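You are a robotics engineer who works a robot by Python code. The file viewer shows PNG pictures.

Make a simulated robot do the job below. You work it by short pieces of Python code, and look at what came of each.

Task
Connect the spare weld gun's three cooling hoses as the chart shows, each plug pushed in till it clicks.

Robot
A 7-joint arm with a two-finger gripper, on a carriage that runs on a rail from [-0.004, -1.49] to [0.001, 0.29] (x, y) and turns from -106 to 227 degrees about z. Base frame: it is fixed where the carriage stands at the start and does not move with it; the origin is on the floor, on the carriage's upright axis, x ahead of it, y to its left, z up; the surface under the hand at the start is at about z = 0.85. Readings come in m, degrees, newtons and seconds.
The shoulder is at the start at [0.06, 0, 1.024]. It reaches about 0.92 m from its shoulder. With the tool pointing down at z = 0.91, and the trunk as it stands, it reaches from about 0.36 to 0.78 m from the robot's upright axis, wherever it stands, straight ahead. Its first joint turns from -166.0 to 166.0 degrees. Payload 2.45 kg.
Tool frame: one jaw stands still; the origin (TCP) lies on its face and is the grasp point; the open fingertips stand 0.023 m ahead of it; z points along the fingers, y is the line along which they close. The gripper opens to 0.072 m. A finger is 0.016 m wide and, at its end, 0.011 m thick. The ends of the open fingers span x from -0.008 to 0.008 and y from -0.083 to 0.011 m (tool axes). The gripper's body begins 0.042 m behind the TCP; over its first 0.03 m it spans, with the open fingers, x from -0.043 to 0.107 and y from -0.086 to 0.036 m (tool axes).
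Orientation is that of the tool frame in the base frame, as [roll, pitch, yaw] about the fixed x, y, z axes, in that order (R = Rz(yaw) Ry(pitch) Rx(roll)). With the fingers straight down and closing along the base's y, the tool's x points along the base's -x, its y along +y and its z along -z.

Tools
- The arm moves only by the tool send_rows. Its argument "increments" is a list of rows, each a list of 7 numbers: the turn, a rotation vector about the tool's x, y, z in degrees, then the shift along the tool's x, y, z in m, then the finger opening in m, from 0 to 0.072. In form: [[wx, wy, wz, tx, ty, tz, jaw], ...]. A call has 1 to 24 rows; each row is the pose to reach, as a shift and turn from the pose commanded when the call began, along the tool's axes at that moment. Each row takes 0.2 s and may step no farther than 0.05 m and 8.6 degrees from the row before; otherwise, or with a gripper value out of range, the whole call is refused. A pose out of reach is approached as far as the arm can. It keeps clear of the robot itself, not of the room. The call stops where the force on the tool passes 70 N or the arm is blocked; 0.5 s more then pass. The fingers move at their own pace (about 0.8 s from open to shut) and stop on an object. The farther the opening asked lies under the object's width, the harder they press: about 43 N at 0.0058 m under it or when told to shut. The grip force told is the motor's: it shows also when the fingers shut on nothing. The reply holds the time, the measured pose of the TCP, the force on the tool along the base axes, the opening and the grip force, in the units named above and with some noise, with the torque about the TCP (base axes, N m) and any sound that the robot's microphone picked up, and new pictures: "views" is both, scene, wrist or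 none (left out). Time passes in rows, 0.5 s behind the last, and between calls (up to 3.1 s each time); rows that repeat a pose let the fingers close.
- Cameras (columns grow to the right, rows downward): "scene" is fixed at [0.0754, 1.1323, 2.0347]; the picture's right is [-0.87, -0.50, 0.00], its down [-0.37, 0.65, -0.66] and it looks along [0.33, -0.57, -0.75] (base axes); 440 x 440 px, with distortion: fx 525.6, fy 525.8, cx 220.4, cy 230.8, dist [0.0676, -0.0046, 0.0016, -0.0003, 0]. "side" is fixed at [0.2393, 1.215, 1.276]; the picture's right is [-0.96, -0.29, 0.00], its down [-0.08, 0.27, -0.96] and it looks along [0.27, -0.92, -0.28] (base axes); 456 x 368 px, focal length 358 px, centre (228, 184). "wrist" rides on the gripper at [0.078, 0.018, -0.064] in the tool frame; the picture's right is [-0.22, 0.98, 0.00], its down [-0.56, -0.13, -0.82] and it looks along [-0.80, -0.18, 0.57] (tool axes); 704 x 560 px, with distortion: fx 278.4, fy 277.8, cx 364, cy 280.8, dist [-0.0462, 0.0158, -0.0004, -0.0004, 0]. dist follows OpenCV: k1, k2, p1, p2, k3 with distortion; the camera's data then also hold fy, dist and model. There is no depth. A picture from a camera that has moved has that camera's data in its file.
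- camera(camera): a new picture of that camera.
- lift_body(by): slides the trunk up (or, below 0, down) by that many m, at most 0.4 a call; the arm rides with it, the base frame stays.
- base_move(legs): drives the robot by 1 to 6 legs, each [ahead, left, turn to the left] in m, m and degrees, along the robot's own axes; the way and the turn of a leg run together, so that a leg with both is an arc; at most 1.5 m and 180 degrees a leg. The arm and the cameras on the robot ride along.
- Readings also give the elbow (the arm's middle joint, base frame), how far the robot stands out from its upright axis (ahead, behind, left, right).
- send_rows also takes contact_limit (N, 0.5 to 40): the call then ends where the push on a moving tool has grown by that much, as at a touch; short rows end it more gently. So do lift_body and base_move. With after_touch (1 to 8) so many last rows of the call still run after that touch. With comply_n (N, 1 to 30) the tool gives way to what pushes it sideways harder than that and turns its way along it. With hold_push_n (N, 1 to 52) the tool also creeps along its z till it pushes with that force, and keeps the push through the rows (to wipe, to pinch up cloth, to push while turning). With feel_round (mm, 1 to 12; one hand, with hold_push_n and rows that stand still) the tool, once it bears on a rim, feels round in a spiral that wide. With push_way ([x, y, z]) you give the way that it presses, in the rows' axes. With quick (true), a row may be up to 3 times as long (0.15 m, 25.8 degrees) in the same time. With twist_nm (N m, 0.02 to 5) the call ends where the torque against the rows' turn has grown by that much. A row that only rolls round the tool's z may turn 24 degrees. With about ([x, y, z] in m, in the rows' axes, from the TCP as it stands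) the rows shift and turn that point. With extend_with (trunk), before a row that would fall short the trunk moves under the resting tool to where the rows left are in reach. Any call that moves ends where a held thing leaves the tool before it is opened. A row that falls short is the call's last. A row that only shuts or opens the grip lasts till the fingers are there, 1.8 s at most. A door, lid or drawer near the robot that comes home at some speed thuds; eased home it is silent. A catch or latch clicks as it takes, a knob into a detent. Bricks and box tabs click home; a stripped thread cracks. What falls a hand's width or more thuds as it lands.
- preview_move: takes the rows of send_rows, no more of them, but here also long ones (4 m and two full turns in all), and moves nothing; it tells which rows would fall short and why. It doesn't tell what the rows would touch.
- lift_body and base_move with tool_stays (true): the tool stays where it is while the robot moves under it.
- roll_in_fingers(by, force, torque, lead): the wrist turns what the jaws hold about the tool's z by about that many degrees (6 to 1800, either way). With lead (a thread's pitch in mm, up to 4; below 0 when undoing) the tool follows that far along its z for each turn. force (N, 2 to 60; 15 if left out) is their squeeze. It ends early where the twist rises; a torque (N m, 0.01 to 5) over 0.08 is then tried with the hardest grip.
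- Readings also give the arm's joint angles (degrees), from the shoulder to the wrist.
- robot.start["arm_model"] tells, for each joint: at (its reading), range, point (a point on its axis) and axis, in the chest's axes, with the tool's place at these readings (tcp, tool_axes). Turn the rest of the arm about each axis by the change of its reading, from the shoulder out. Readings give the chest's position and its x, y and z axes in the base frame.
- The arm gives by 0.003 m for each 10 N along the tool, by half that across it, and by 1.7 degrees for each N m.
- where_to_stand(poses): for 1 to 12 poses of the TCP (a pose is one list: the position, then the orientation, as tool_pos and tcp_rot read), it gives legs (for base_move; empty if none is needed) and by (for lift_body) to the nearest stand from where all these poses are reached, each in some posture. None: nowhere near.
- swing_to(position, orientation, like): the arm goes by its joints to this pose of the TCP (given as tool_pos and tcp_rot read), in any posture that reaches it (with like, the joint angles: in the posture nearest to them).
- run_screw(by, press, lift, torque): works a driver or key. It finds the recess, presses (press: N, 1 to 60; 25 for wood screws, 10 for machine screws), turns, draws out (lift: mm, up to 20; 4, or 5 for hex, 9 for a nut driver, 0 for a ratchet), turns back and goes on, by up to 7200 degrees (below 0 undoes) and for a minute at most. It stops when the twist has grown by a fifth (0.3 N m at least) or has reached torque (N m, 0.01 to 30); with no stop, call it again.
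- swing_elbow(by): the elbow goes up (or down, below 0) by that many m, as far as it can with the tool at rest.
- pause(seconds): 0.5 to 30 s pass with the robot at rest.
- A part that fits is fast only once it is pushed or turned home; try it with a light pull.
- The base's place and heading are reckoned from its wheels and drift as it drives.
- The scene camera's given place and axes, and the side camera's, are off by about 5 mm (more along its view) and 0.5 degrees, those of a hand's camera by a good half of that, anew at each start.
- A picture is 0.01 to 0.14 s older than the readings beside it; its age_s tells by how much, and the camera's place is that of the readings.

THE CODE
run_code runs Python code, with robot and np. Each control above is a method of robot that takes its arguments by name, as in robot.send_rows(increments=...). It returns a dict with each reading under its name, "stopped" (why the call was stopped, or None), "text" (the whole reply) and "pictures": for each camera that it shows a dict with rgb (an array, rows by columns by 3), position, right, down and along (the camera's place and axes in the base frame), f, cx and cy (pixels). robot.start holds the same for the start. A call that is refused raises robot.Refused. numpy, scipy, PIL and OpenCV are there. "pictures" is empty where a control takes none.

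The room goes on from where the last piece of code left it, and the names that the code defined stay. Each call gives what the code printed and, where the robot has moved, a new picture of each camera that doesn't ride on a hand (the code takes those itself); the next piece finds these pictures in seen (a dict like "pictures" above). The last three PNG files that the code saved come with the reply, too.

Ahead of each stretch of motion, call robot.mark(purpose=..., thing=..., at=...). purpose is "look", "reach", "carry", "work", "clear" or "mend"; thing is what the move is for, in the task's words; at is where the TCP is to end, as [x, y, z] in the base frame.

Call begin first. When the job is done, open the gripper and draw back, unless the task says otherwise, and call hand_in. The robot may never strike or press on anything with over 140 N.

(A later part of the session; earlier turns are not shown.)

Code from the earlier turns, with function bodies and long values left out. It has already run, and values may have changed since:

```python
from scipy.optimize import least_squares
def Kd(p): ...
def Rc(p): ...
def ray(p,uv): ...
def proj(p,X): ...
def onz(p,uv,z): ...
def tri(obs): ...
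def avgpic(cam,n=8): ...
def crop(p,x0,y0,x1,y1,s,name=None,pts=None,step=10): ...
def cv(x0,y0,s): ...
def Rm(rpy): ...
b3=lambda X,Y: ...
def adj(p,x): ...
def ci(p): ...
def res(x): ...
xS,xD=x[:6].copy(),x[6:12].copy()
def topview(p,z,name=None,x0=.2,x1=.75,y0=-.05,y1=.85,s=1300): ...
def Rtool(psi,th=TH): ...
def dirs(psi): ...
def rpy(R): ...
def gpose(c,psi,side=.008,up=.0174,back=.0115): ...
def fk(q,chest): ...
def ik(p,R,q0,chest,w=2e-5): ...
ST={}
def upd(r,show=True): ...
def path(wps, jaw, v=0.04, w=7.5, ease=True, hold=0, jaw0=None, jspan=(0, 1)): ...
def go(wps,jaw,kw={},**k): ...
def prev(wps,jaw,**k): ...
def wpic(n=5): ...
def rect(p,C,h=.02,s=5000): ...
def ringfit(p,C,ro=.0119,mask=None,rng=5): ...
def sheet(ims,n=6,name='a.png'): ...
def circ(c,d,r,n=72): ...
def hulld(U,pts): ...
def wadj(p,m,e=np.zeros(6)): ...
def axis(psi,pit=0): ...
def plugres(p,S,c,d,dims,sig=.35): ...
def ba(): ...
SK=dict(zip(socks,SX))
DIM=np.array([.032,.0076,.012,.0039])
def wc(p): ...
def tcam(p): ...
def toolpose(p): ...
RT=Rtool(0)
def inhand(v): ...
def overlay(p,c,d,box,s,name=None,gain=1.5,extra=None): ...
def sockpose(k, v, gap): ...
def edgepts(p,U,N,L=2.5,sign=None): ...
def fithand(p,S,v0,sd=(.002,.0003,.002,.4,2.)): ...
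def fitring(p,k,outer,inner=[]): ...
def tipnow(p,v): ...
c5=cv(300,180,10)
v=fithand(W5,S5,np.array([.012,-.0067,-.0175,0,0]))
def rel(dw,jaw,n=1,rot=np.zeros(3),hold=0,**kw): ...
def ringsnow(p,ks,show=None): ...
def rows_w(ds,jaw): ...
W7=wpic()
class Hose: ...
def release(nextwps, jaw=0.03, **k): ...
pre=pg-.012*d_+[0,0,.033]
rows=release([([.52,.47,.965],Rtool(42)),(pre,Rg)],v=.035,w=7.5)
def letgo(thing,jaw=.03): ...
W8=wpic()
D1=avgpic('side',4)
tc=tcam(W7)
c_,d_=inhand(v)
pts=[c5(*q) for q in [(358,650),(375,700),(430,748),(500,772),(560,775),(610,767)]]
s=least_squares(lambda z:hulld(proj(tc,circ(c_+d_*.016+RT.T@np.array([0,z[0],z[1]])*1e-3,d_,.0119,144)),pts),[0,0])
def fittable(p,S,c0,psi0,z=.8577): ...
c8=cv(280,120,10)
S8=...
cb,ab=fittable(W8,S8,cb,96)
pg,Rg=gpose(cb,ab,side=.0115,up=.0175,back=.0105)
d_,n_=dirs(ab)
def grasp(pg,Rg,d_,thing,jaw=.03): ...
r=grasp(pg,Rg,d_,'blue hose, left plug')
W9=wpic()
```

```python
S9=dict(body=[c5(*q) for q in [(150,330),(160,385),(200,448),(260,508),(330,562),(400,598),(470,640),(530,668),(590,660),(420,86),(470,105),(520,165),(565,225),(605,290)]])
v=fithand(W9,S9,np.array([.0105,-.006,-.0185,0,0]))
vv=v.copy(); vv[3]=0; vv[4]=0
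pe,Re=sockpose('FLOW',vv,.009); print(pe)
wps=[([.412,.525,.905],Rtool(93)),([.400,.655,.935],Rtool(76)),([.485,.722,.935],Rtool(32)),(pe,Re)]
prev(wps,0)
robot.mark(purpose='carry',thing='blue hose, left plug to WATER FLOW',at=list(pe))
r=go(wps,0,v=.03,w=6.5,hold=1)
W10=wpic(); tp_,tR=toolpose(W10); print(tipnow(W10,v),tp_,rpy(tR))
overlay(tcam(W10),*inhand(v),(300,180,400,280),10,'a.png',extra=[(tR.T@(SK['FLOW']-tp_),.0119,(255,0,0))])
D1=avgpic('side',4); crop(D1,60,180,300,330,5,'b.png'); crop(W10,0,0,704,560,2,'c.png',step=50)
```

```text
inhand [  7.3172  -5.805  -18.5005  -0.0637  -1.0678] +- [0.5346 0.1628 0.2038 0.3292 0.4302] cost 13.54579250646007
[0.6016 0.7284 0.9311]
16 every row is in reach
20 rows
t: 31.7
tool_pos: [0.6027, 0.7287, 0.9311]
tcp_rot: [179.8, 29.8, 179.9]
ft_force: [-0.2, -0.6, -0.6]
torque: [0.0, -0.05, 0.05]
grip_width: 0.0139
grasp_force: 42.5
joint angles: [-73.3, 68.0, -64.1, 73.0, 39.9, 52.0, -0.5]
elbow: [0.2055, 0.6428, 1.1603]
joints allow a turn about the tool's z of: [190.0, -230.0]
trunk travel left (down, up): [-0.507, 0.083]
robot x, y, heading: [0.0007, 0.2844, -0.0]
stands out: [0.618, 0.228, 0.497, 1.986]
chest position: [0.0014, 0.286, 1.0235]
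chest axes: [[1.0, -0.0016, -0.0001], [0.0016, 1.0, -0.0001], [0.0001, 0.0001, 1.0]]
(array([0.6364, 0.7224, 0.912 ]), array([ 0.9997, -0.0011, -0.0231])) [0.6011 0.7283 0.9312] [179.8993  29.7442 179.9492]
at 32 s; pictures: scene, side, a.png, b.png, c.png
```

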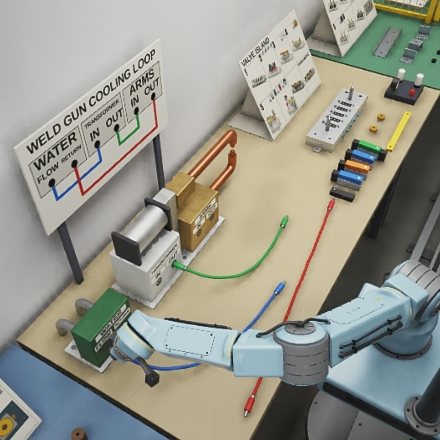

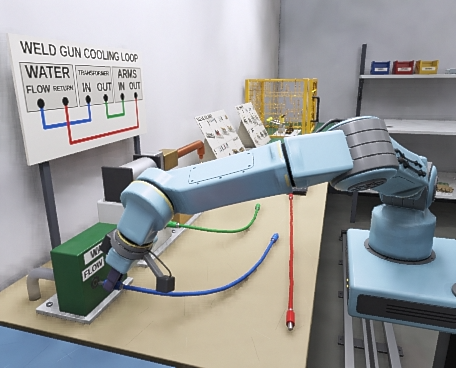

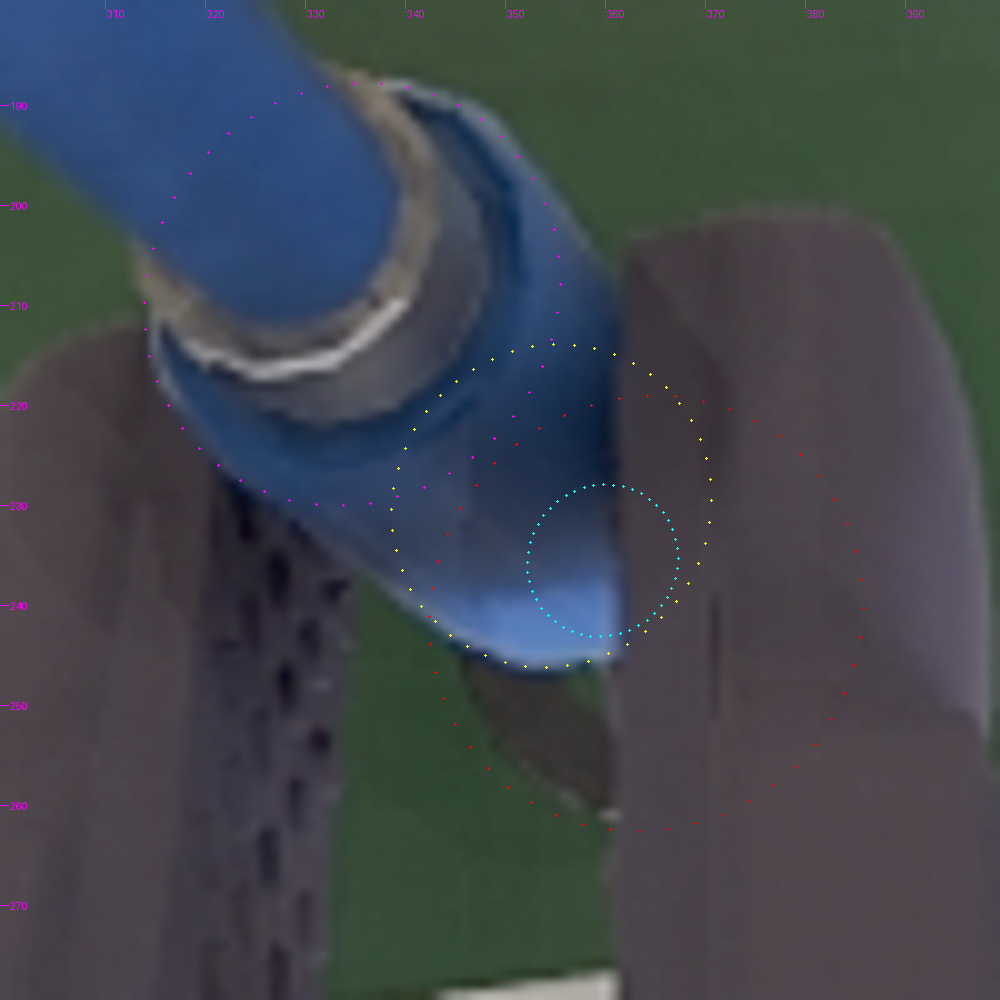

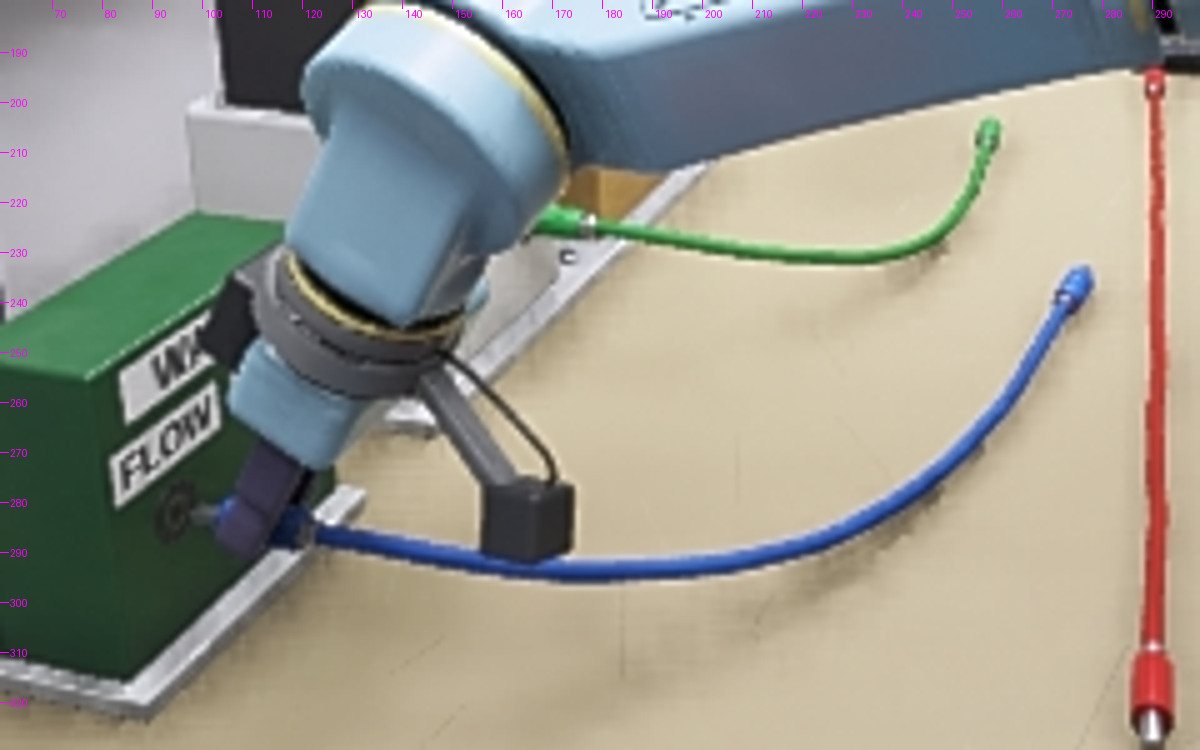

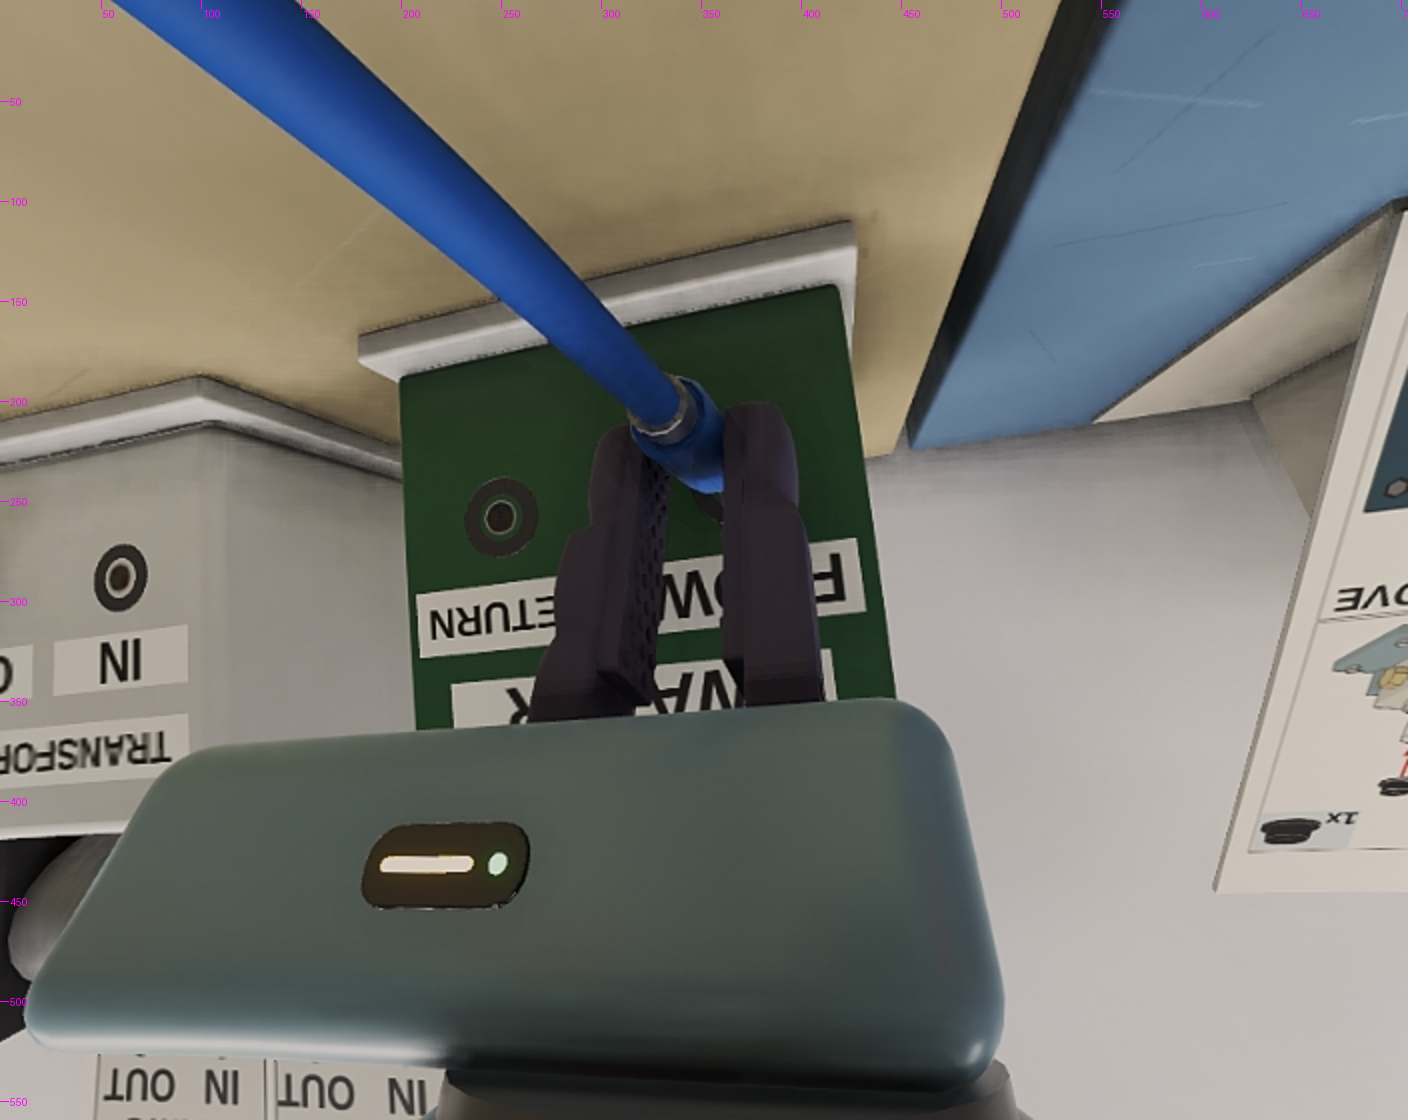

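```python
ringsnow(W10,['RET','TIN'])
o=fitring(W10,'FLOW',[c5(*q) for q in [(462,670),(478,720),(512,765),(560,797),(600,816)]],[c5(*q) for q in [(570,682),(597,710)]])
tip,dd=tipnow(W10,v); print(SK['FLOW']+[0,o[0],o[1]]-tip)
```

```text
RET [ 1.4657 -0.0233 11.9782]
TIN [ 1.1183 -0.0476 12.0892]
ring offset mm (y,z) [ 1.4259 -0.2124] 5.262082027620415
[0.0095 0.0016 0.0004]
at 32 s; pictures: none, as the robot has not moved
```

```python
def insert(thing,gap,dy,dz):
    p=ST['p'].copy()
    robot.mark(purpose='work',thing=thing,at=[float(z) for z in p+[gap+.012,dy,dz]])
    xs=[gap*.35,gap-.002,gap+.002,gap+.0055]
    r=upd(robot.send_rows(increments=rows_w([[x_,dy,dz] for x_ in xs],0),contact_limit=7),False)
    print('enter',r['tool_pos'],r['ft_force'],r['torque'],r['stopped'])
    if r['stopped']: return r
    r=upd(robot.send_rows(increments=rows_w([[x_,0,0] for x_ in (.003,.006,.0085,.011,.0135)],0),contact_limit=32))
    if 'snap' in r['text'] or 'click' in r['text']:
        f=-r['ft_force'][0]; back=(f+6)/2850
        r=upd(robot.send_rows(increments=rows_w([[-back*.55,0,0]]+[[-back,0,0]]*3,0)),False)
        print('pull',r['tool_pos'],r['ft_force'],r.get('mean force'),r['stopped'])
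    return r
r=insert('blue hose, left plug into WATER FLOW',.0095,.0016,.0006)
W11=wpic(); tp_,tR=toolpose(W11); print(tipnow(W11,v))
overlay(tcam(W11),*inhand(v),(300,180,400,280),10,'a.png',extra=[(tR.T@(SK['FLOW']-tp_),.0119,(255,0,0))])
D1=avgpic('side',4); crop(D1,70,255,140,305,14,'b.png')
S1=avgpic('scene',4); topview(adj(S1,xS),.8601,'c.png',y0=-.15)
```

```text
enter [0.6134, 0.7298, 0.9315] [-5.3, -2.4, -0.6] [-0.06, 0.09, -0.08] None
t: 34.1
tool_pos: [0.6235, 0.7304, 0.9315]
tcp_rot: [179.8, 29.1, 179.6]
ft_force: [-17.7, -5.8, -0.4]
torque: [-0.14, 0.24, -0.2]
grip_width: 0.0139
grasp_force: 42.3
joint angles: [-69.4, 69.7, -63.8, 66.3, 37.7, 55.9, 0.7]
elbow: [0.2291, 0.6355, 1.148]
joints allow a turn about the tool's z of: [190.0, -220.0]
trunk travel left (down, up): [-0.507, 0.083]
robot x, y, heading: [0.0007, 0.2844, -0.0]
stands out: [0.64, 0.228, 0.501, 1.986]
chest position: [0.0008, 0.2855, 1.0239]
chest axes: [[1.0, -0.0014, 0.0012], [0.0014, 1.0, 0.0004], [-0.0012, -0.0004, 1.0]]
heard: snap
pull [0.6231, 0.7301, 0.931] [7.2, -0.2, 0.0] [4.21, -1.5, 0.11] None
(array([0.6573, 0.7249, 0.9126]), array([ 0.9999,  0.0006, -0.0173]))
at 35 s; pictures: scene, side, a.png, b.png, c.png
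```

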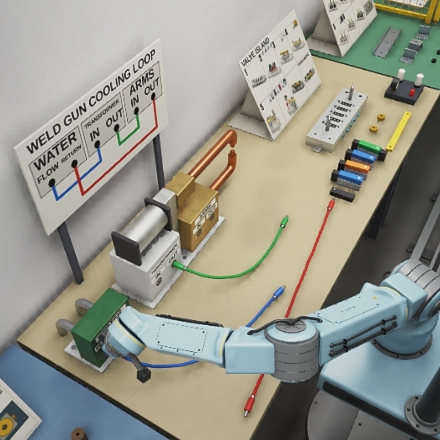

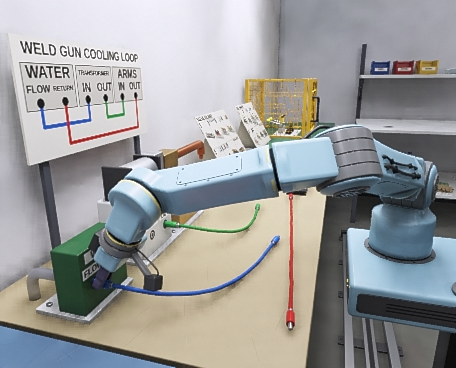

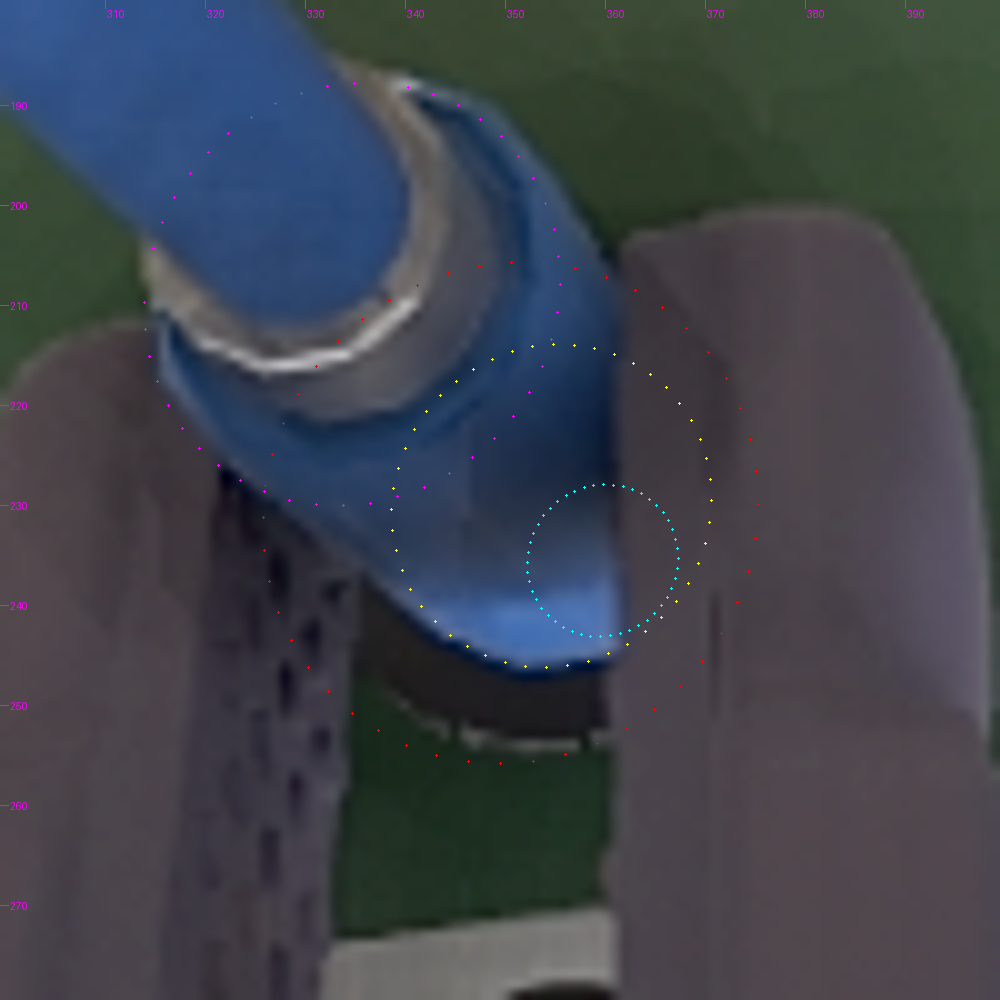

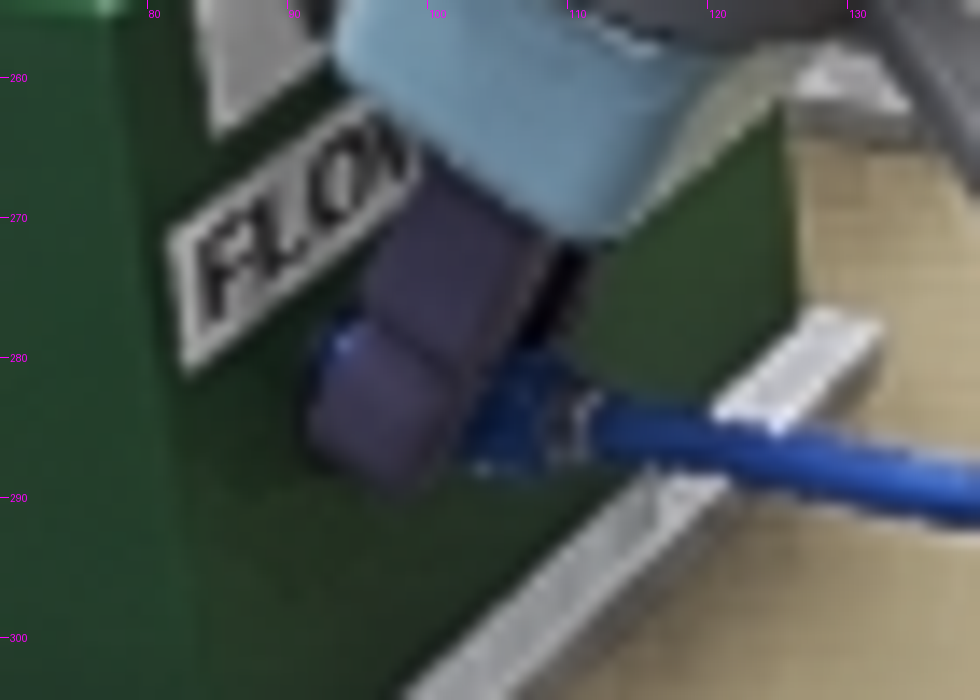

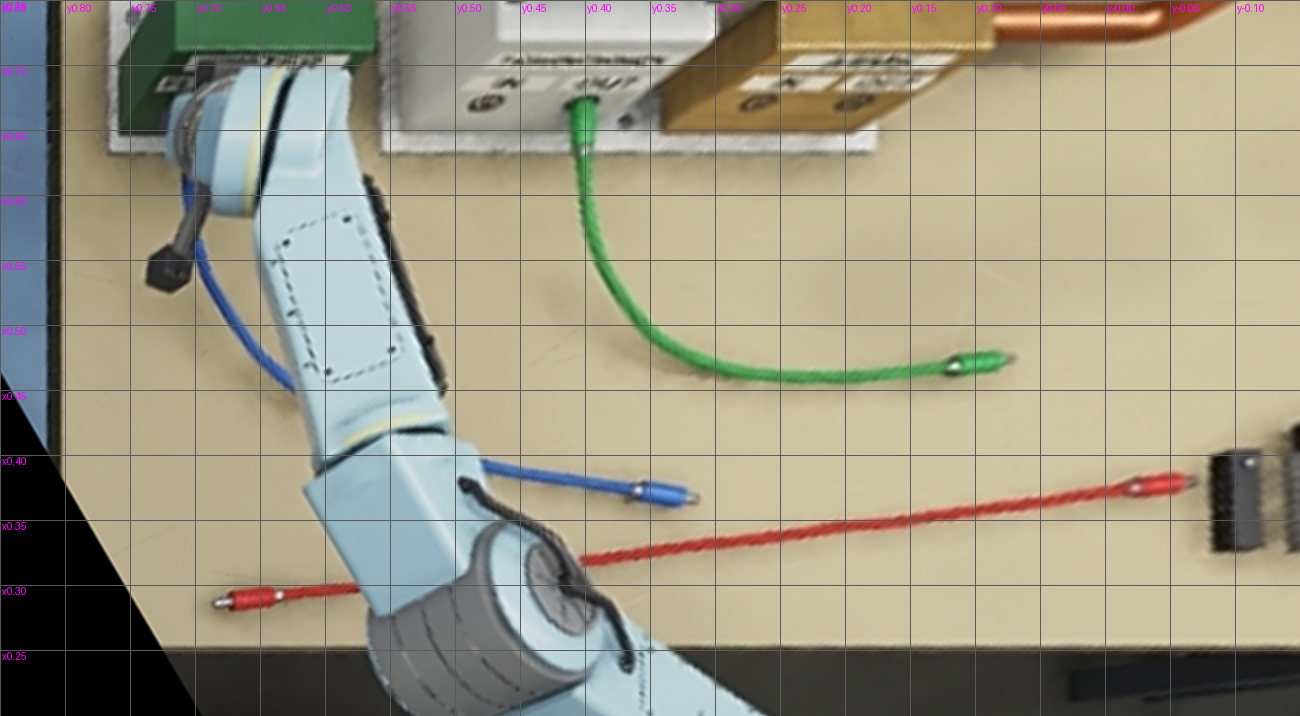

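```python
cb=np.array([.3715,.341,.8577]); ab=-99
pg,Rg=gpose(cb,ab,side=.0115,up=.017,back=.0125); d_,n_=dirs(ab); pre=pg-.012*d_+[0,0,.033]
wps=[([.53,.61,.975],Rtool(-35)),([.42,.43,.945],Rtool(-85)),(pre,Rg)]
prev([(ST['p']+[-.01,.004,.028],ST['R'])]+wps+[(pg,Rg)],.028,v=.04)
r=letgo('blue hose, left plug',.028); print(r['tool_pos'],r['ft_force'],r['grip_width'],r['stopped'])
robot.mark(purpose='reach',thing='blue hose, right plug',at=list(pg))
r=go(wps,.028,v=.035)
W12=wpic(); crop(W12,0,0,704,560,2,'a.png',step=50)
overlay(wc(W12),cb,axis(ab),(280,120,380,220),10,'b.png',gain=1.1)
```

```text
17 every row is in reach
[0.6101, 0.7342, 0.9592] [0.2, -0.3, 1.1] 0.0279 None
15 rows
t: 40.6
tool_pos: [0.3881, 0.3638, 0.9063]
tcp_rot: [179.8, 29.5, 81.3]
ft_force: [-1.1, 0.0, 0.4]
torque: [-0.04, -0.02, 0.0]
grip_width: 0.0279
grasp_force: 0.0
joint angles: [-80.7, 76.2, -87.2, 130.9, 36.1, 71.9, 38.5]
elbow: [0.1602, 0.6683, 1.1175]
joints allow a turn about the tool's z of: [190.0, -320.0]
trunk travel left (down, up): [-0.509, 0.081]
robot x, y, heading: [0.0007, 0.2845, -0.0]
stands out: [0.464, 0.228, 0.465, 1.986]
chest position: [0.0008, 0.2858, 1.026]
chest axes: [[1.0, -0.0016, 0.0001], [0.0016, 1.0, -0.0001], [-0.0001, 0.0001, 1.0]]
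at 41 s; pictures: scene, side, a.png, b.png
```

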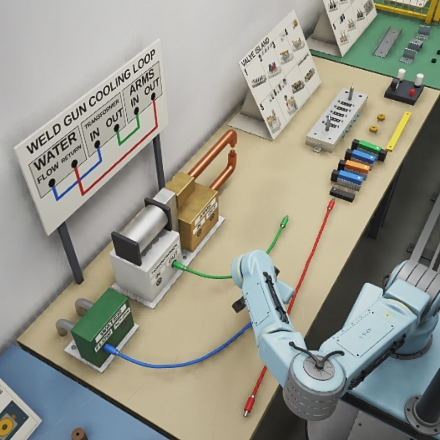

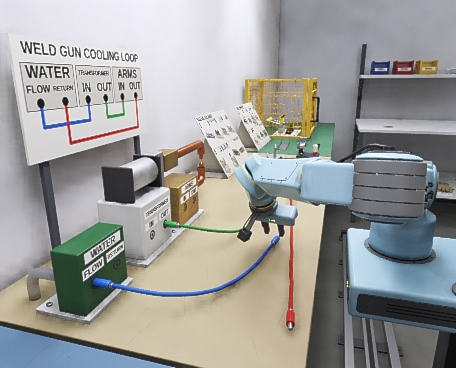

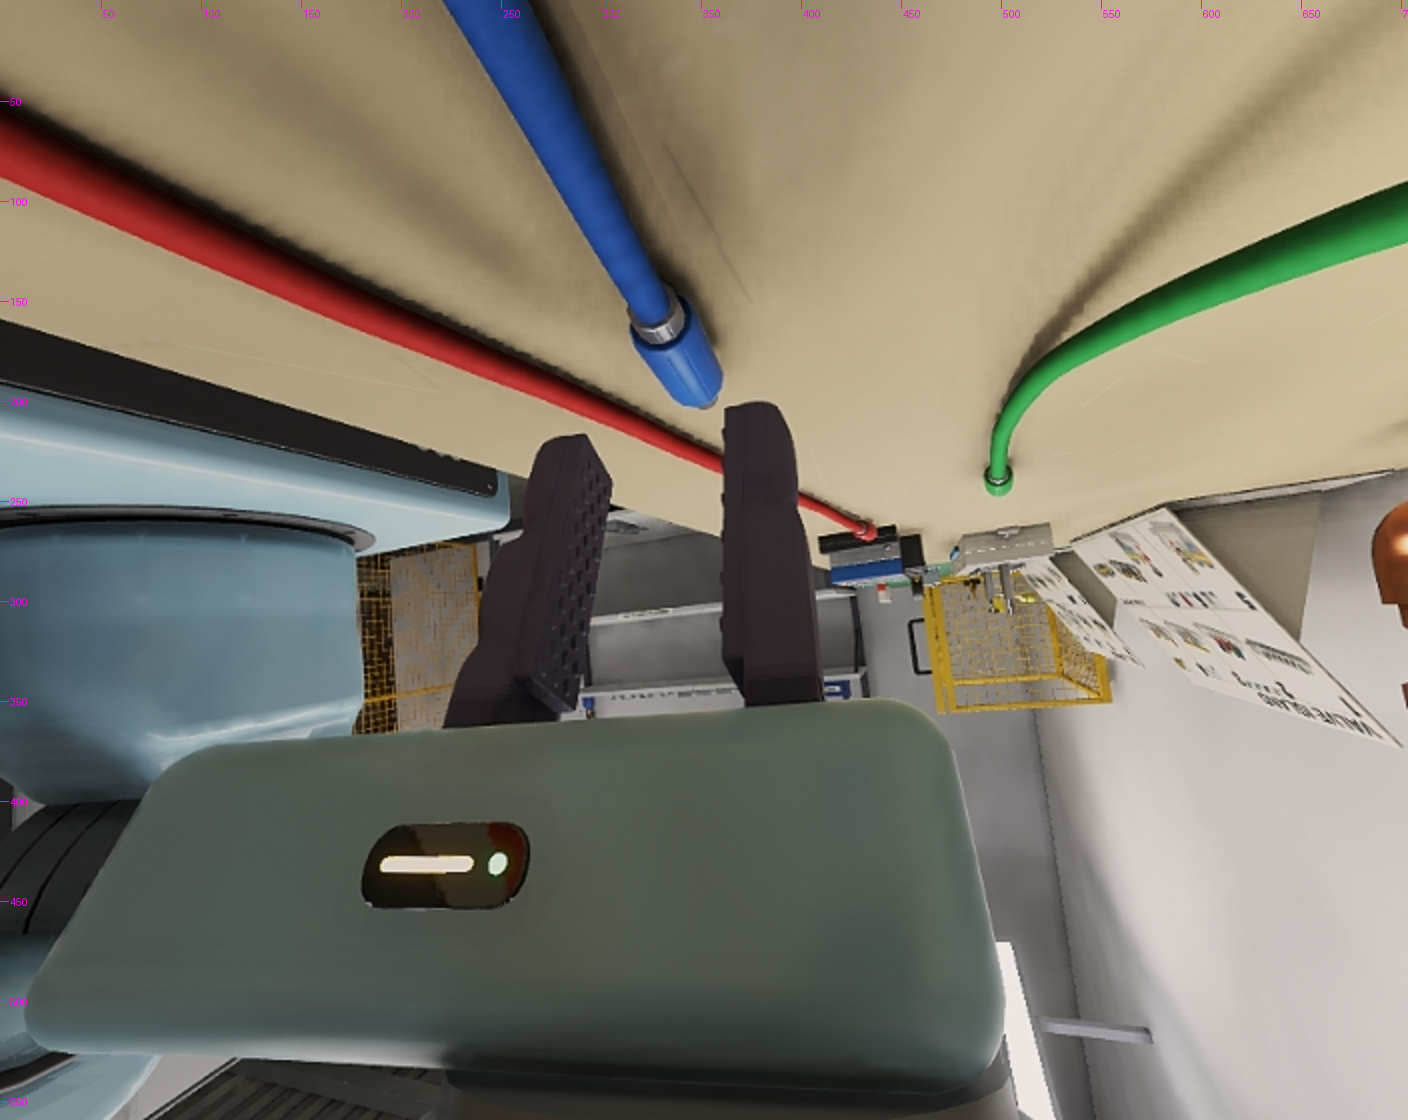

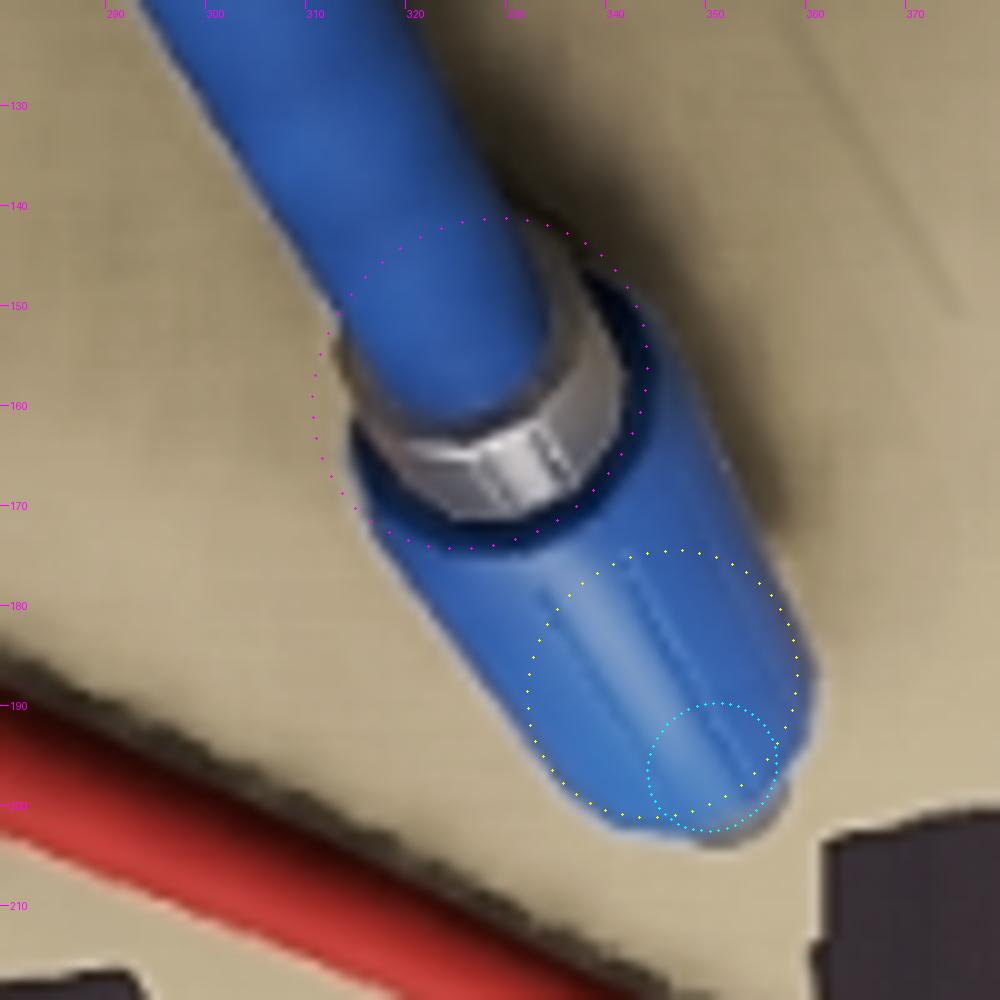

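```python
S12=dict(body=[c8(*q) for q in [(350,450),(372,530),(420,597),(470,665),(520,735),(570,795),(620,826),(680,830),(760,795),(805,740),(818,680),(795,610),(750,515),(700,400),(665,325)]],tip=[c8(*q) for q in [(715,847),(760,833),(787,795)]])
cb,ab=fittable(W12,S12,cb,ab); cb[2]=.8577
print(toolpose(W12)[0])
pg,Rg=gpose(cb,ab,side=.0105,up=.017,back=.012); d_,n_=dirs(ab); print(pg)
r=grasp(pg,Rg,d_,'blue hose, right plug',.028)
W13=wpic(); overlay(tcam(W13),*inhand(v),(300,180,400,280),10,'a.png')
```

```text
plug [0.3723 0.3407 0.8587] -99.60428710207123 16.25516076333461
[0.3869 0.3645 0.9067]
[0.3847 0.3508 0.8747]
[0.3862, 0.3502, 0.8751] [0.8, 0.1, 1.0] None
t: 43.3
tool_pos: [0.386, 0.3504, 0.8752]
tcp_rot: [179.9, 30.2, 80.4]
ft_force: [0.5, 0.4, 0.6]
mean force: [-0.4, 0.06, 0.09]
torque: [0.02, 0.03, -0.02]
grip_width: 0.0141
grasp_force: 42.9
joint angles: [-78.7, 79.3, -83.4, 132.4, 42.1, 69.1, 37.5]
elbow: [0.1761, 0.6723, 1.0966]
joints allow a turn about the tool's z of: [180.0, -330.0]
trunk travel left (down, up): [-0.509, 0.081]
robot x, y, heading: [0.0007, 0.2845, -0.0]
stands out: [0.463, 0.228, 0.464, 1.986]
chest position: [0.0009, 0.2857, 1.026]
chest axes: [[1.0, -0.0016, 0.0], [0.0016, 1.0, 0.0], [0.0, 0.0, 1.0]]
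at 43 s; pictures: scene, side, a.png
```

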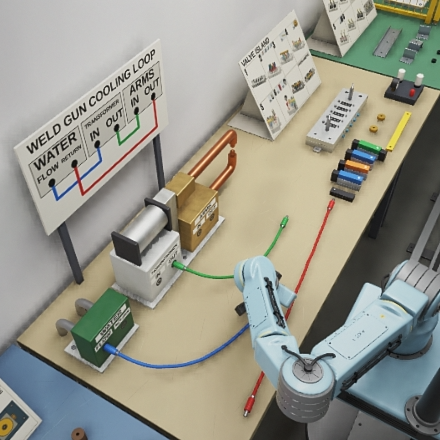

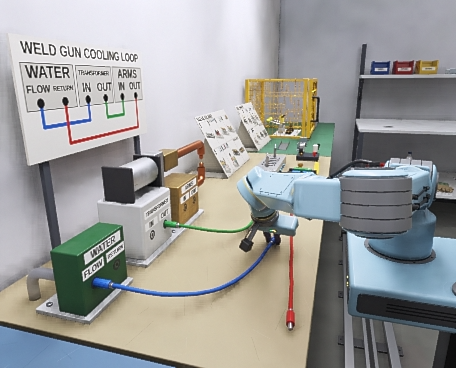

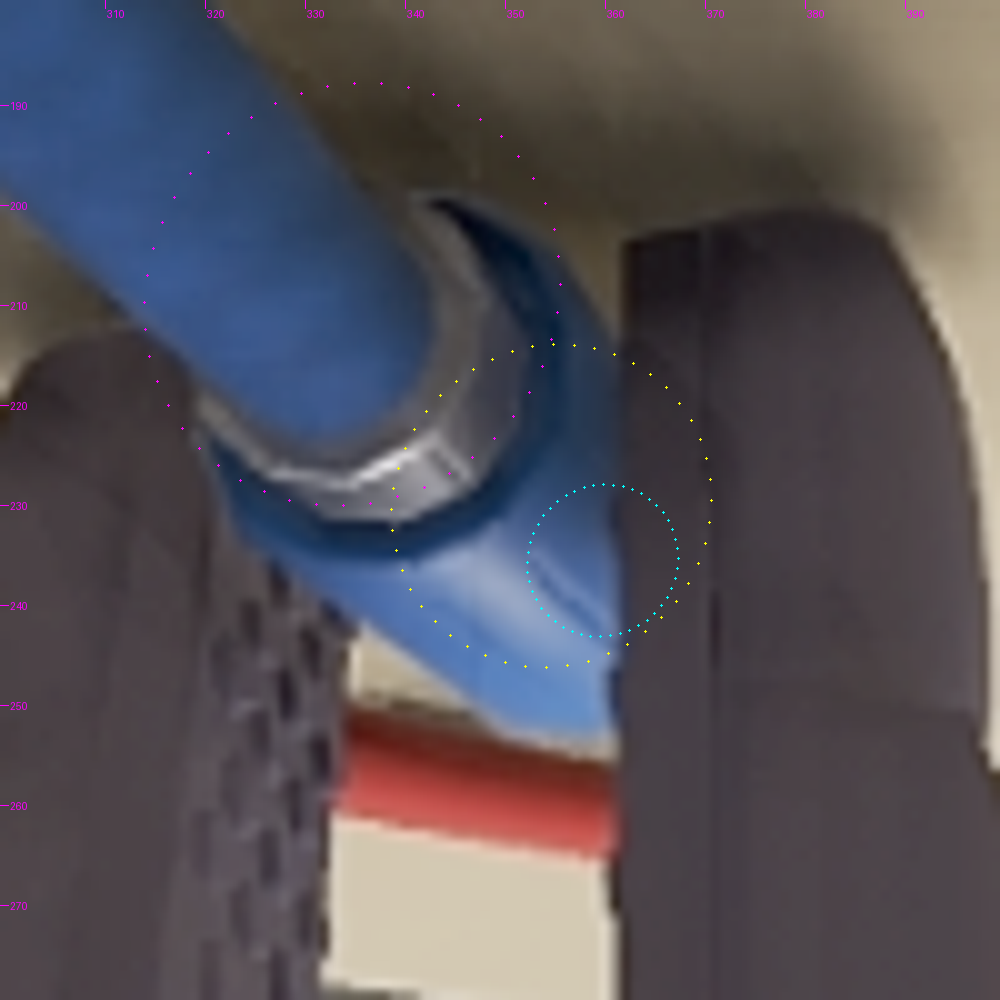

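```python
S13=dict(body=[c5(*q) for q in [(205,460),(232,535),(290,582),(360,628),(430,680),(500,728),(550,738),(600,735),(425,190),(470,197),(530,232),(575,288),(612,335)]])
v=fithand(W13,S13,np.array([.012,-.006,-.017,0,0]))
SK['TIN']=np.array([.6445,.5034,.9120])
vv=v.copy(); vv[3]=0; vv[4]=0
pe,Re=sockpose('TIN',vv,.009); print(pe)
wps=[([.392,.356,.905],Rtool(-94)),([.445,.415,.937],Rtool(-58)),([.535,.492,.935],Rtool(-18)),(pe,Re)]
prev(wps,0)
robot.mark(purpose='carry',thing='blue hose, right plug to TRANSFORMER IN',at=list(pe))
r=go(wps,0,v=.03,w=6.5,hold=1)
def look(k,gain=1.5):
    W=wpic(); tp_,tR=toolpose(W); print(tipnow(W,v),tp_,rpy(tR))
    overlay(tcam(W),*inhand(v),(300,180,400,280),10,'a.png',gain=gain,extra=[(tR.T@(SK[k]-tp_),.0119,(255,0,0))])
    crop(W,0,0,704,560,2,'c.png',step=50); return W
W14=look('TIN')
D1=avgpic('side',4); crop(D1,90,180,300,310,6,'b.png')
```

```text
inhand [ 10.5478  -5.5731 -15.6563  -0.4693  -0.7156] +- [0.5909 0.1948 0.1983 0.3949 0.3936] cost 6.860262455112653
[0.597  0.509  0.9277]
15 every row is in reach
18 rows
t: 47.2
tool_pos: [0.5962, 0.5081, 0.9255]
tcp_rot: [-179.7, 29.8, 179.6]
ft_force: [-0.1, -0.3, -0.5]
torque: [0.01, -0.02, -0.02]
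grip_width: 0.0141
grasp_force: 42.8
joint angles: [-64.0, 52.5, -57.0, 106.6, 67.9, 31.3, -43.3]
elbow: [0.2355, 0.57, 1.2583]
joints allow a turn about the tool's z of: [230.0, -250.0]
trunk travel left (down, up): [-0.509, 0.081]
robot x, y, heading: [0.0007, 0.2845, -0.0]
stands out: [0.614, 0.228, 0.368, 1.986]
chest position: [0.0009, 0.2857, 1.0266]
chest axes: [[1.0, -0.0015, 0.0], [0.0015, 1.0, -0.0001], [0.0, 0.0001, 1.0]]
(array([0.6356, 0.5008, 0.9109]), array([ 0.9998, -0.0155, -0.016 ])) [0.5971 0.5069 0.927 ] [-179.6528   29.7936  179.7599]
at 47 s; pictures: scene, side, a.png, c.png, b.png
```

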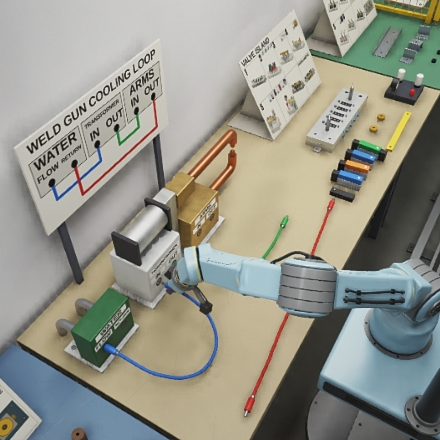

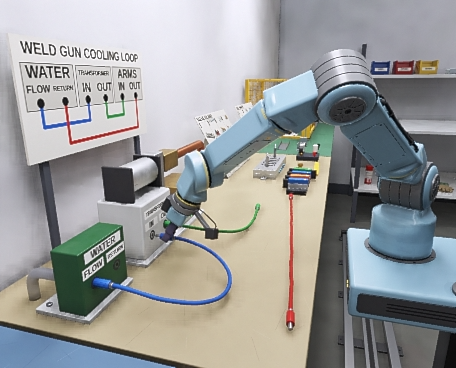

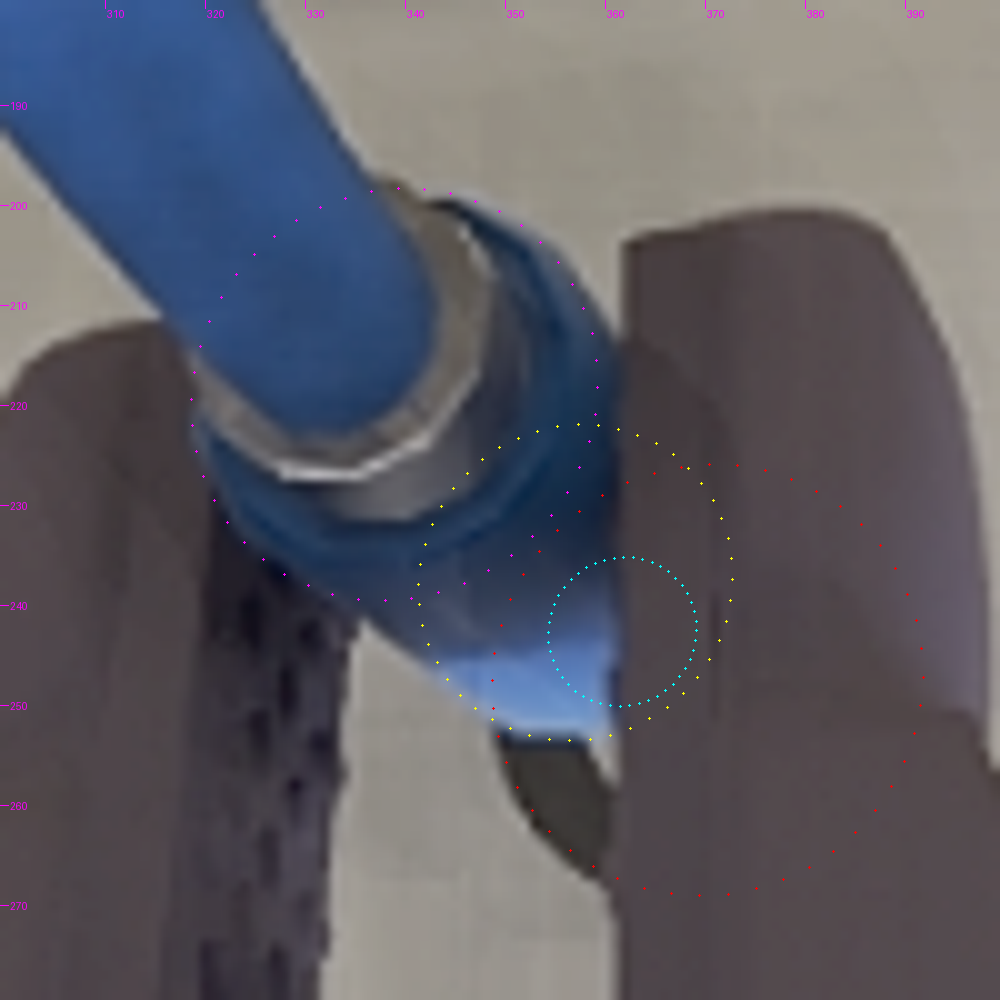

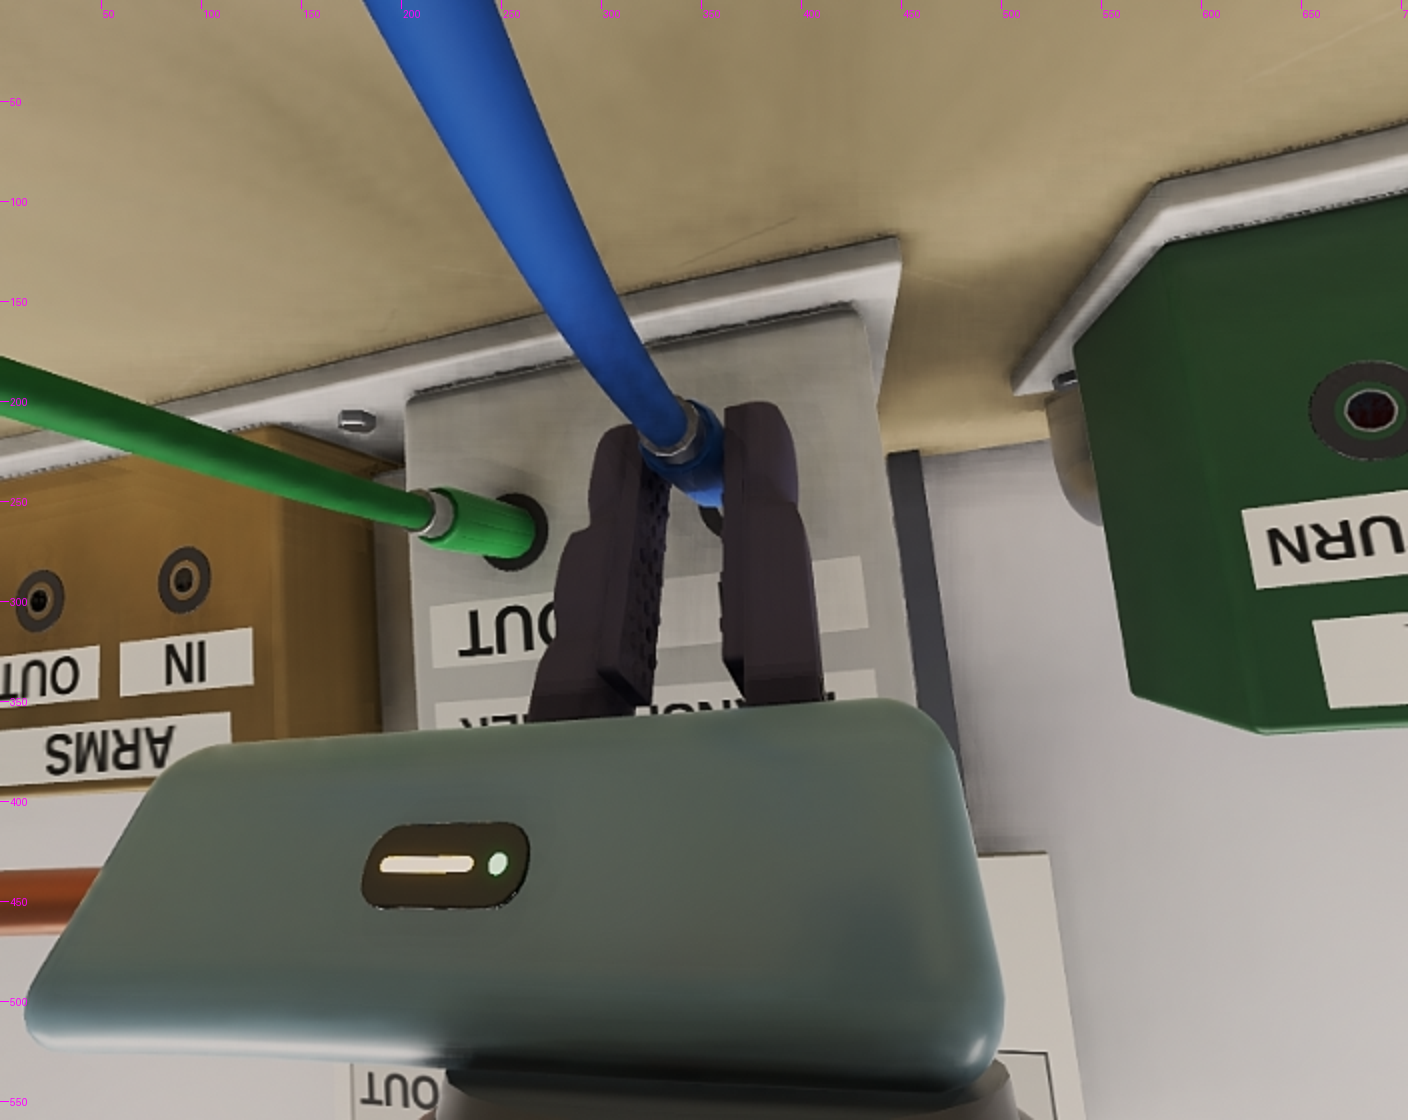

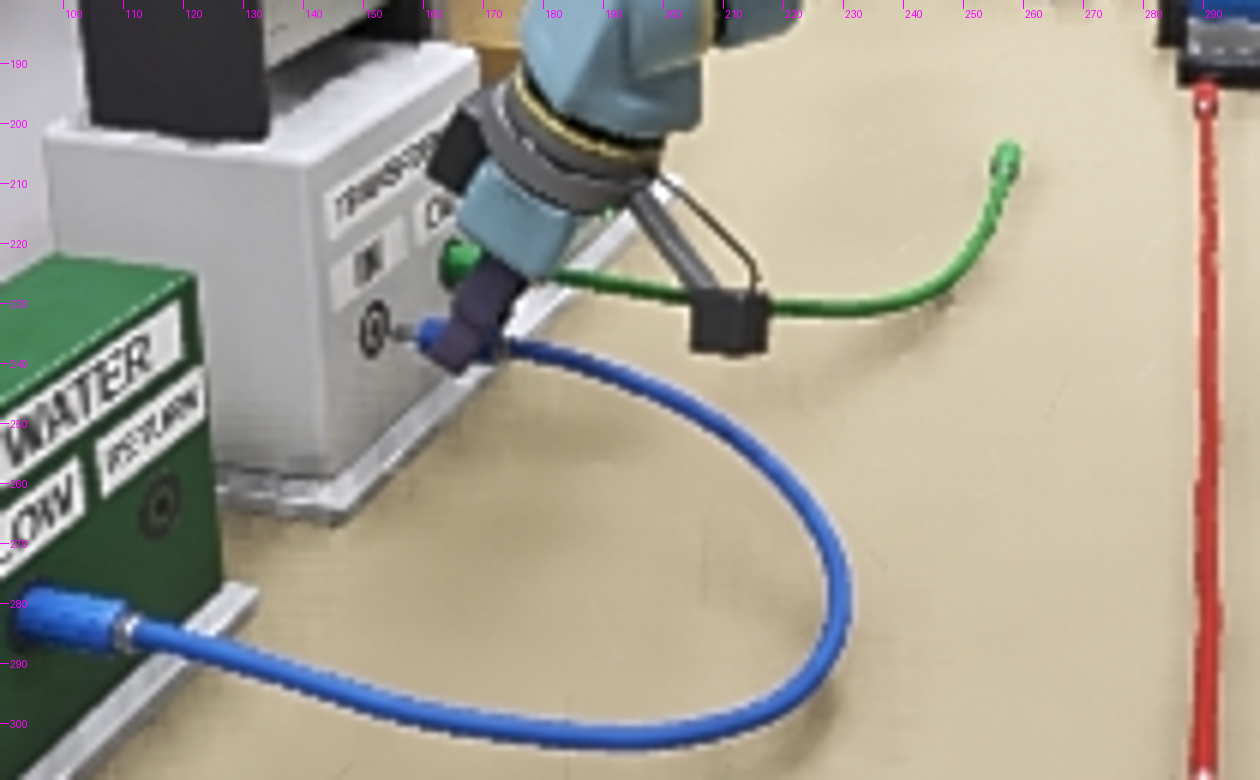

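```python
o=fitring(W14,'TIN',[c5(*q) for q in [(497,745),(508,785),(535,830),(570,860),(600,878)]],[c5(*q) for q in [(588,745),(605,775)]])
v2=v.copy(); v2[3]=-.2
tip,dd=tipnow(W14,v2); e=SK['TIN']+[0,o[0],o[1]]-tip; print(e)
r=insert('blue hose, right plug into TRANSFORMER IN',e[0],e[1]-.0002,e[2]+.0003)
W15=look('TIN')
D1=avgpic('side',4); crop(D1,130,205,200,255,14,'b.png')
```

```text
ring offset mm (y,z) [-0.2172  0.3846] 1.0886604422678292
[0.0089 0.0023 0.0015]
enter [0.6103, 0.5099, 0.9283] [-4.5, 0.7, 2.2] [-0.04, -0.05, -0.04] None
t: 49.7
tool_pos: [0.6194, 0.5104, 0.9287]
tcp_rot: [-180.0, 29.3, 179.6]
ft_force: [-17.5, -0.8, 1.9]
torque: [-0.03, 0.08, -0.11]
grip_width: 0.0141
grasp_force: 42.5
joint angles: [-61.6, 54.5, -57.4, 101.5, 63.7, 34.9, -40.3]
elbow: [0.2528, 0.5728, 1.2469]
joints allow a turn about the tool's z of: [230.0, -250.0]
trunk travel left (down, up): [-0.509, 0.081]
robot x, y, heading: [0.0007, 0.2845, -0.0]
stands out: [0.636, 0.228, 0.367, 1.986]
chest position: [0.0002, 0.2854, 1.0258]
chest axes: [[1.0, -0.0015, 0.0013], [0.0015, 1.0, 0.0001], [-0.0013, -0.0001, 1.0]]
heard: snap
pull [0.6191, 0.5103, 0.9282] [4.6, 0.1, 2.0] [5.85, 0.65, 2.07] None
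(array([0.6577, 0.5037, 0.9132]), array([ 0.9999, -0.0109, -0.0114])) [0.6192 0.5097 0.9292] [179.9981  30.0641 179.841 ]
at 51 s; pictures: scene, side, a.png, c.png, b.png
```

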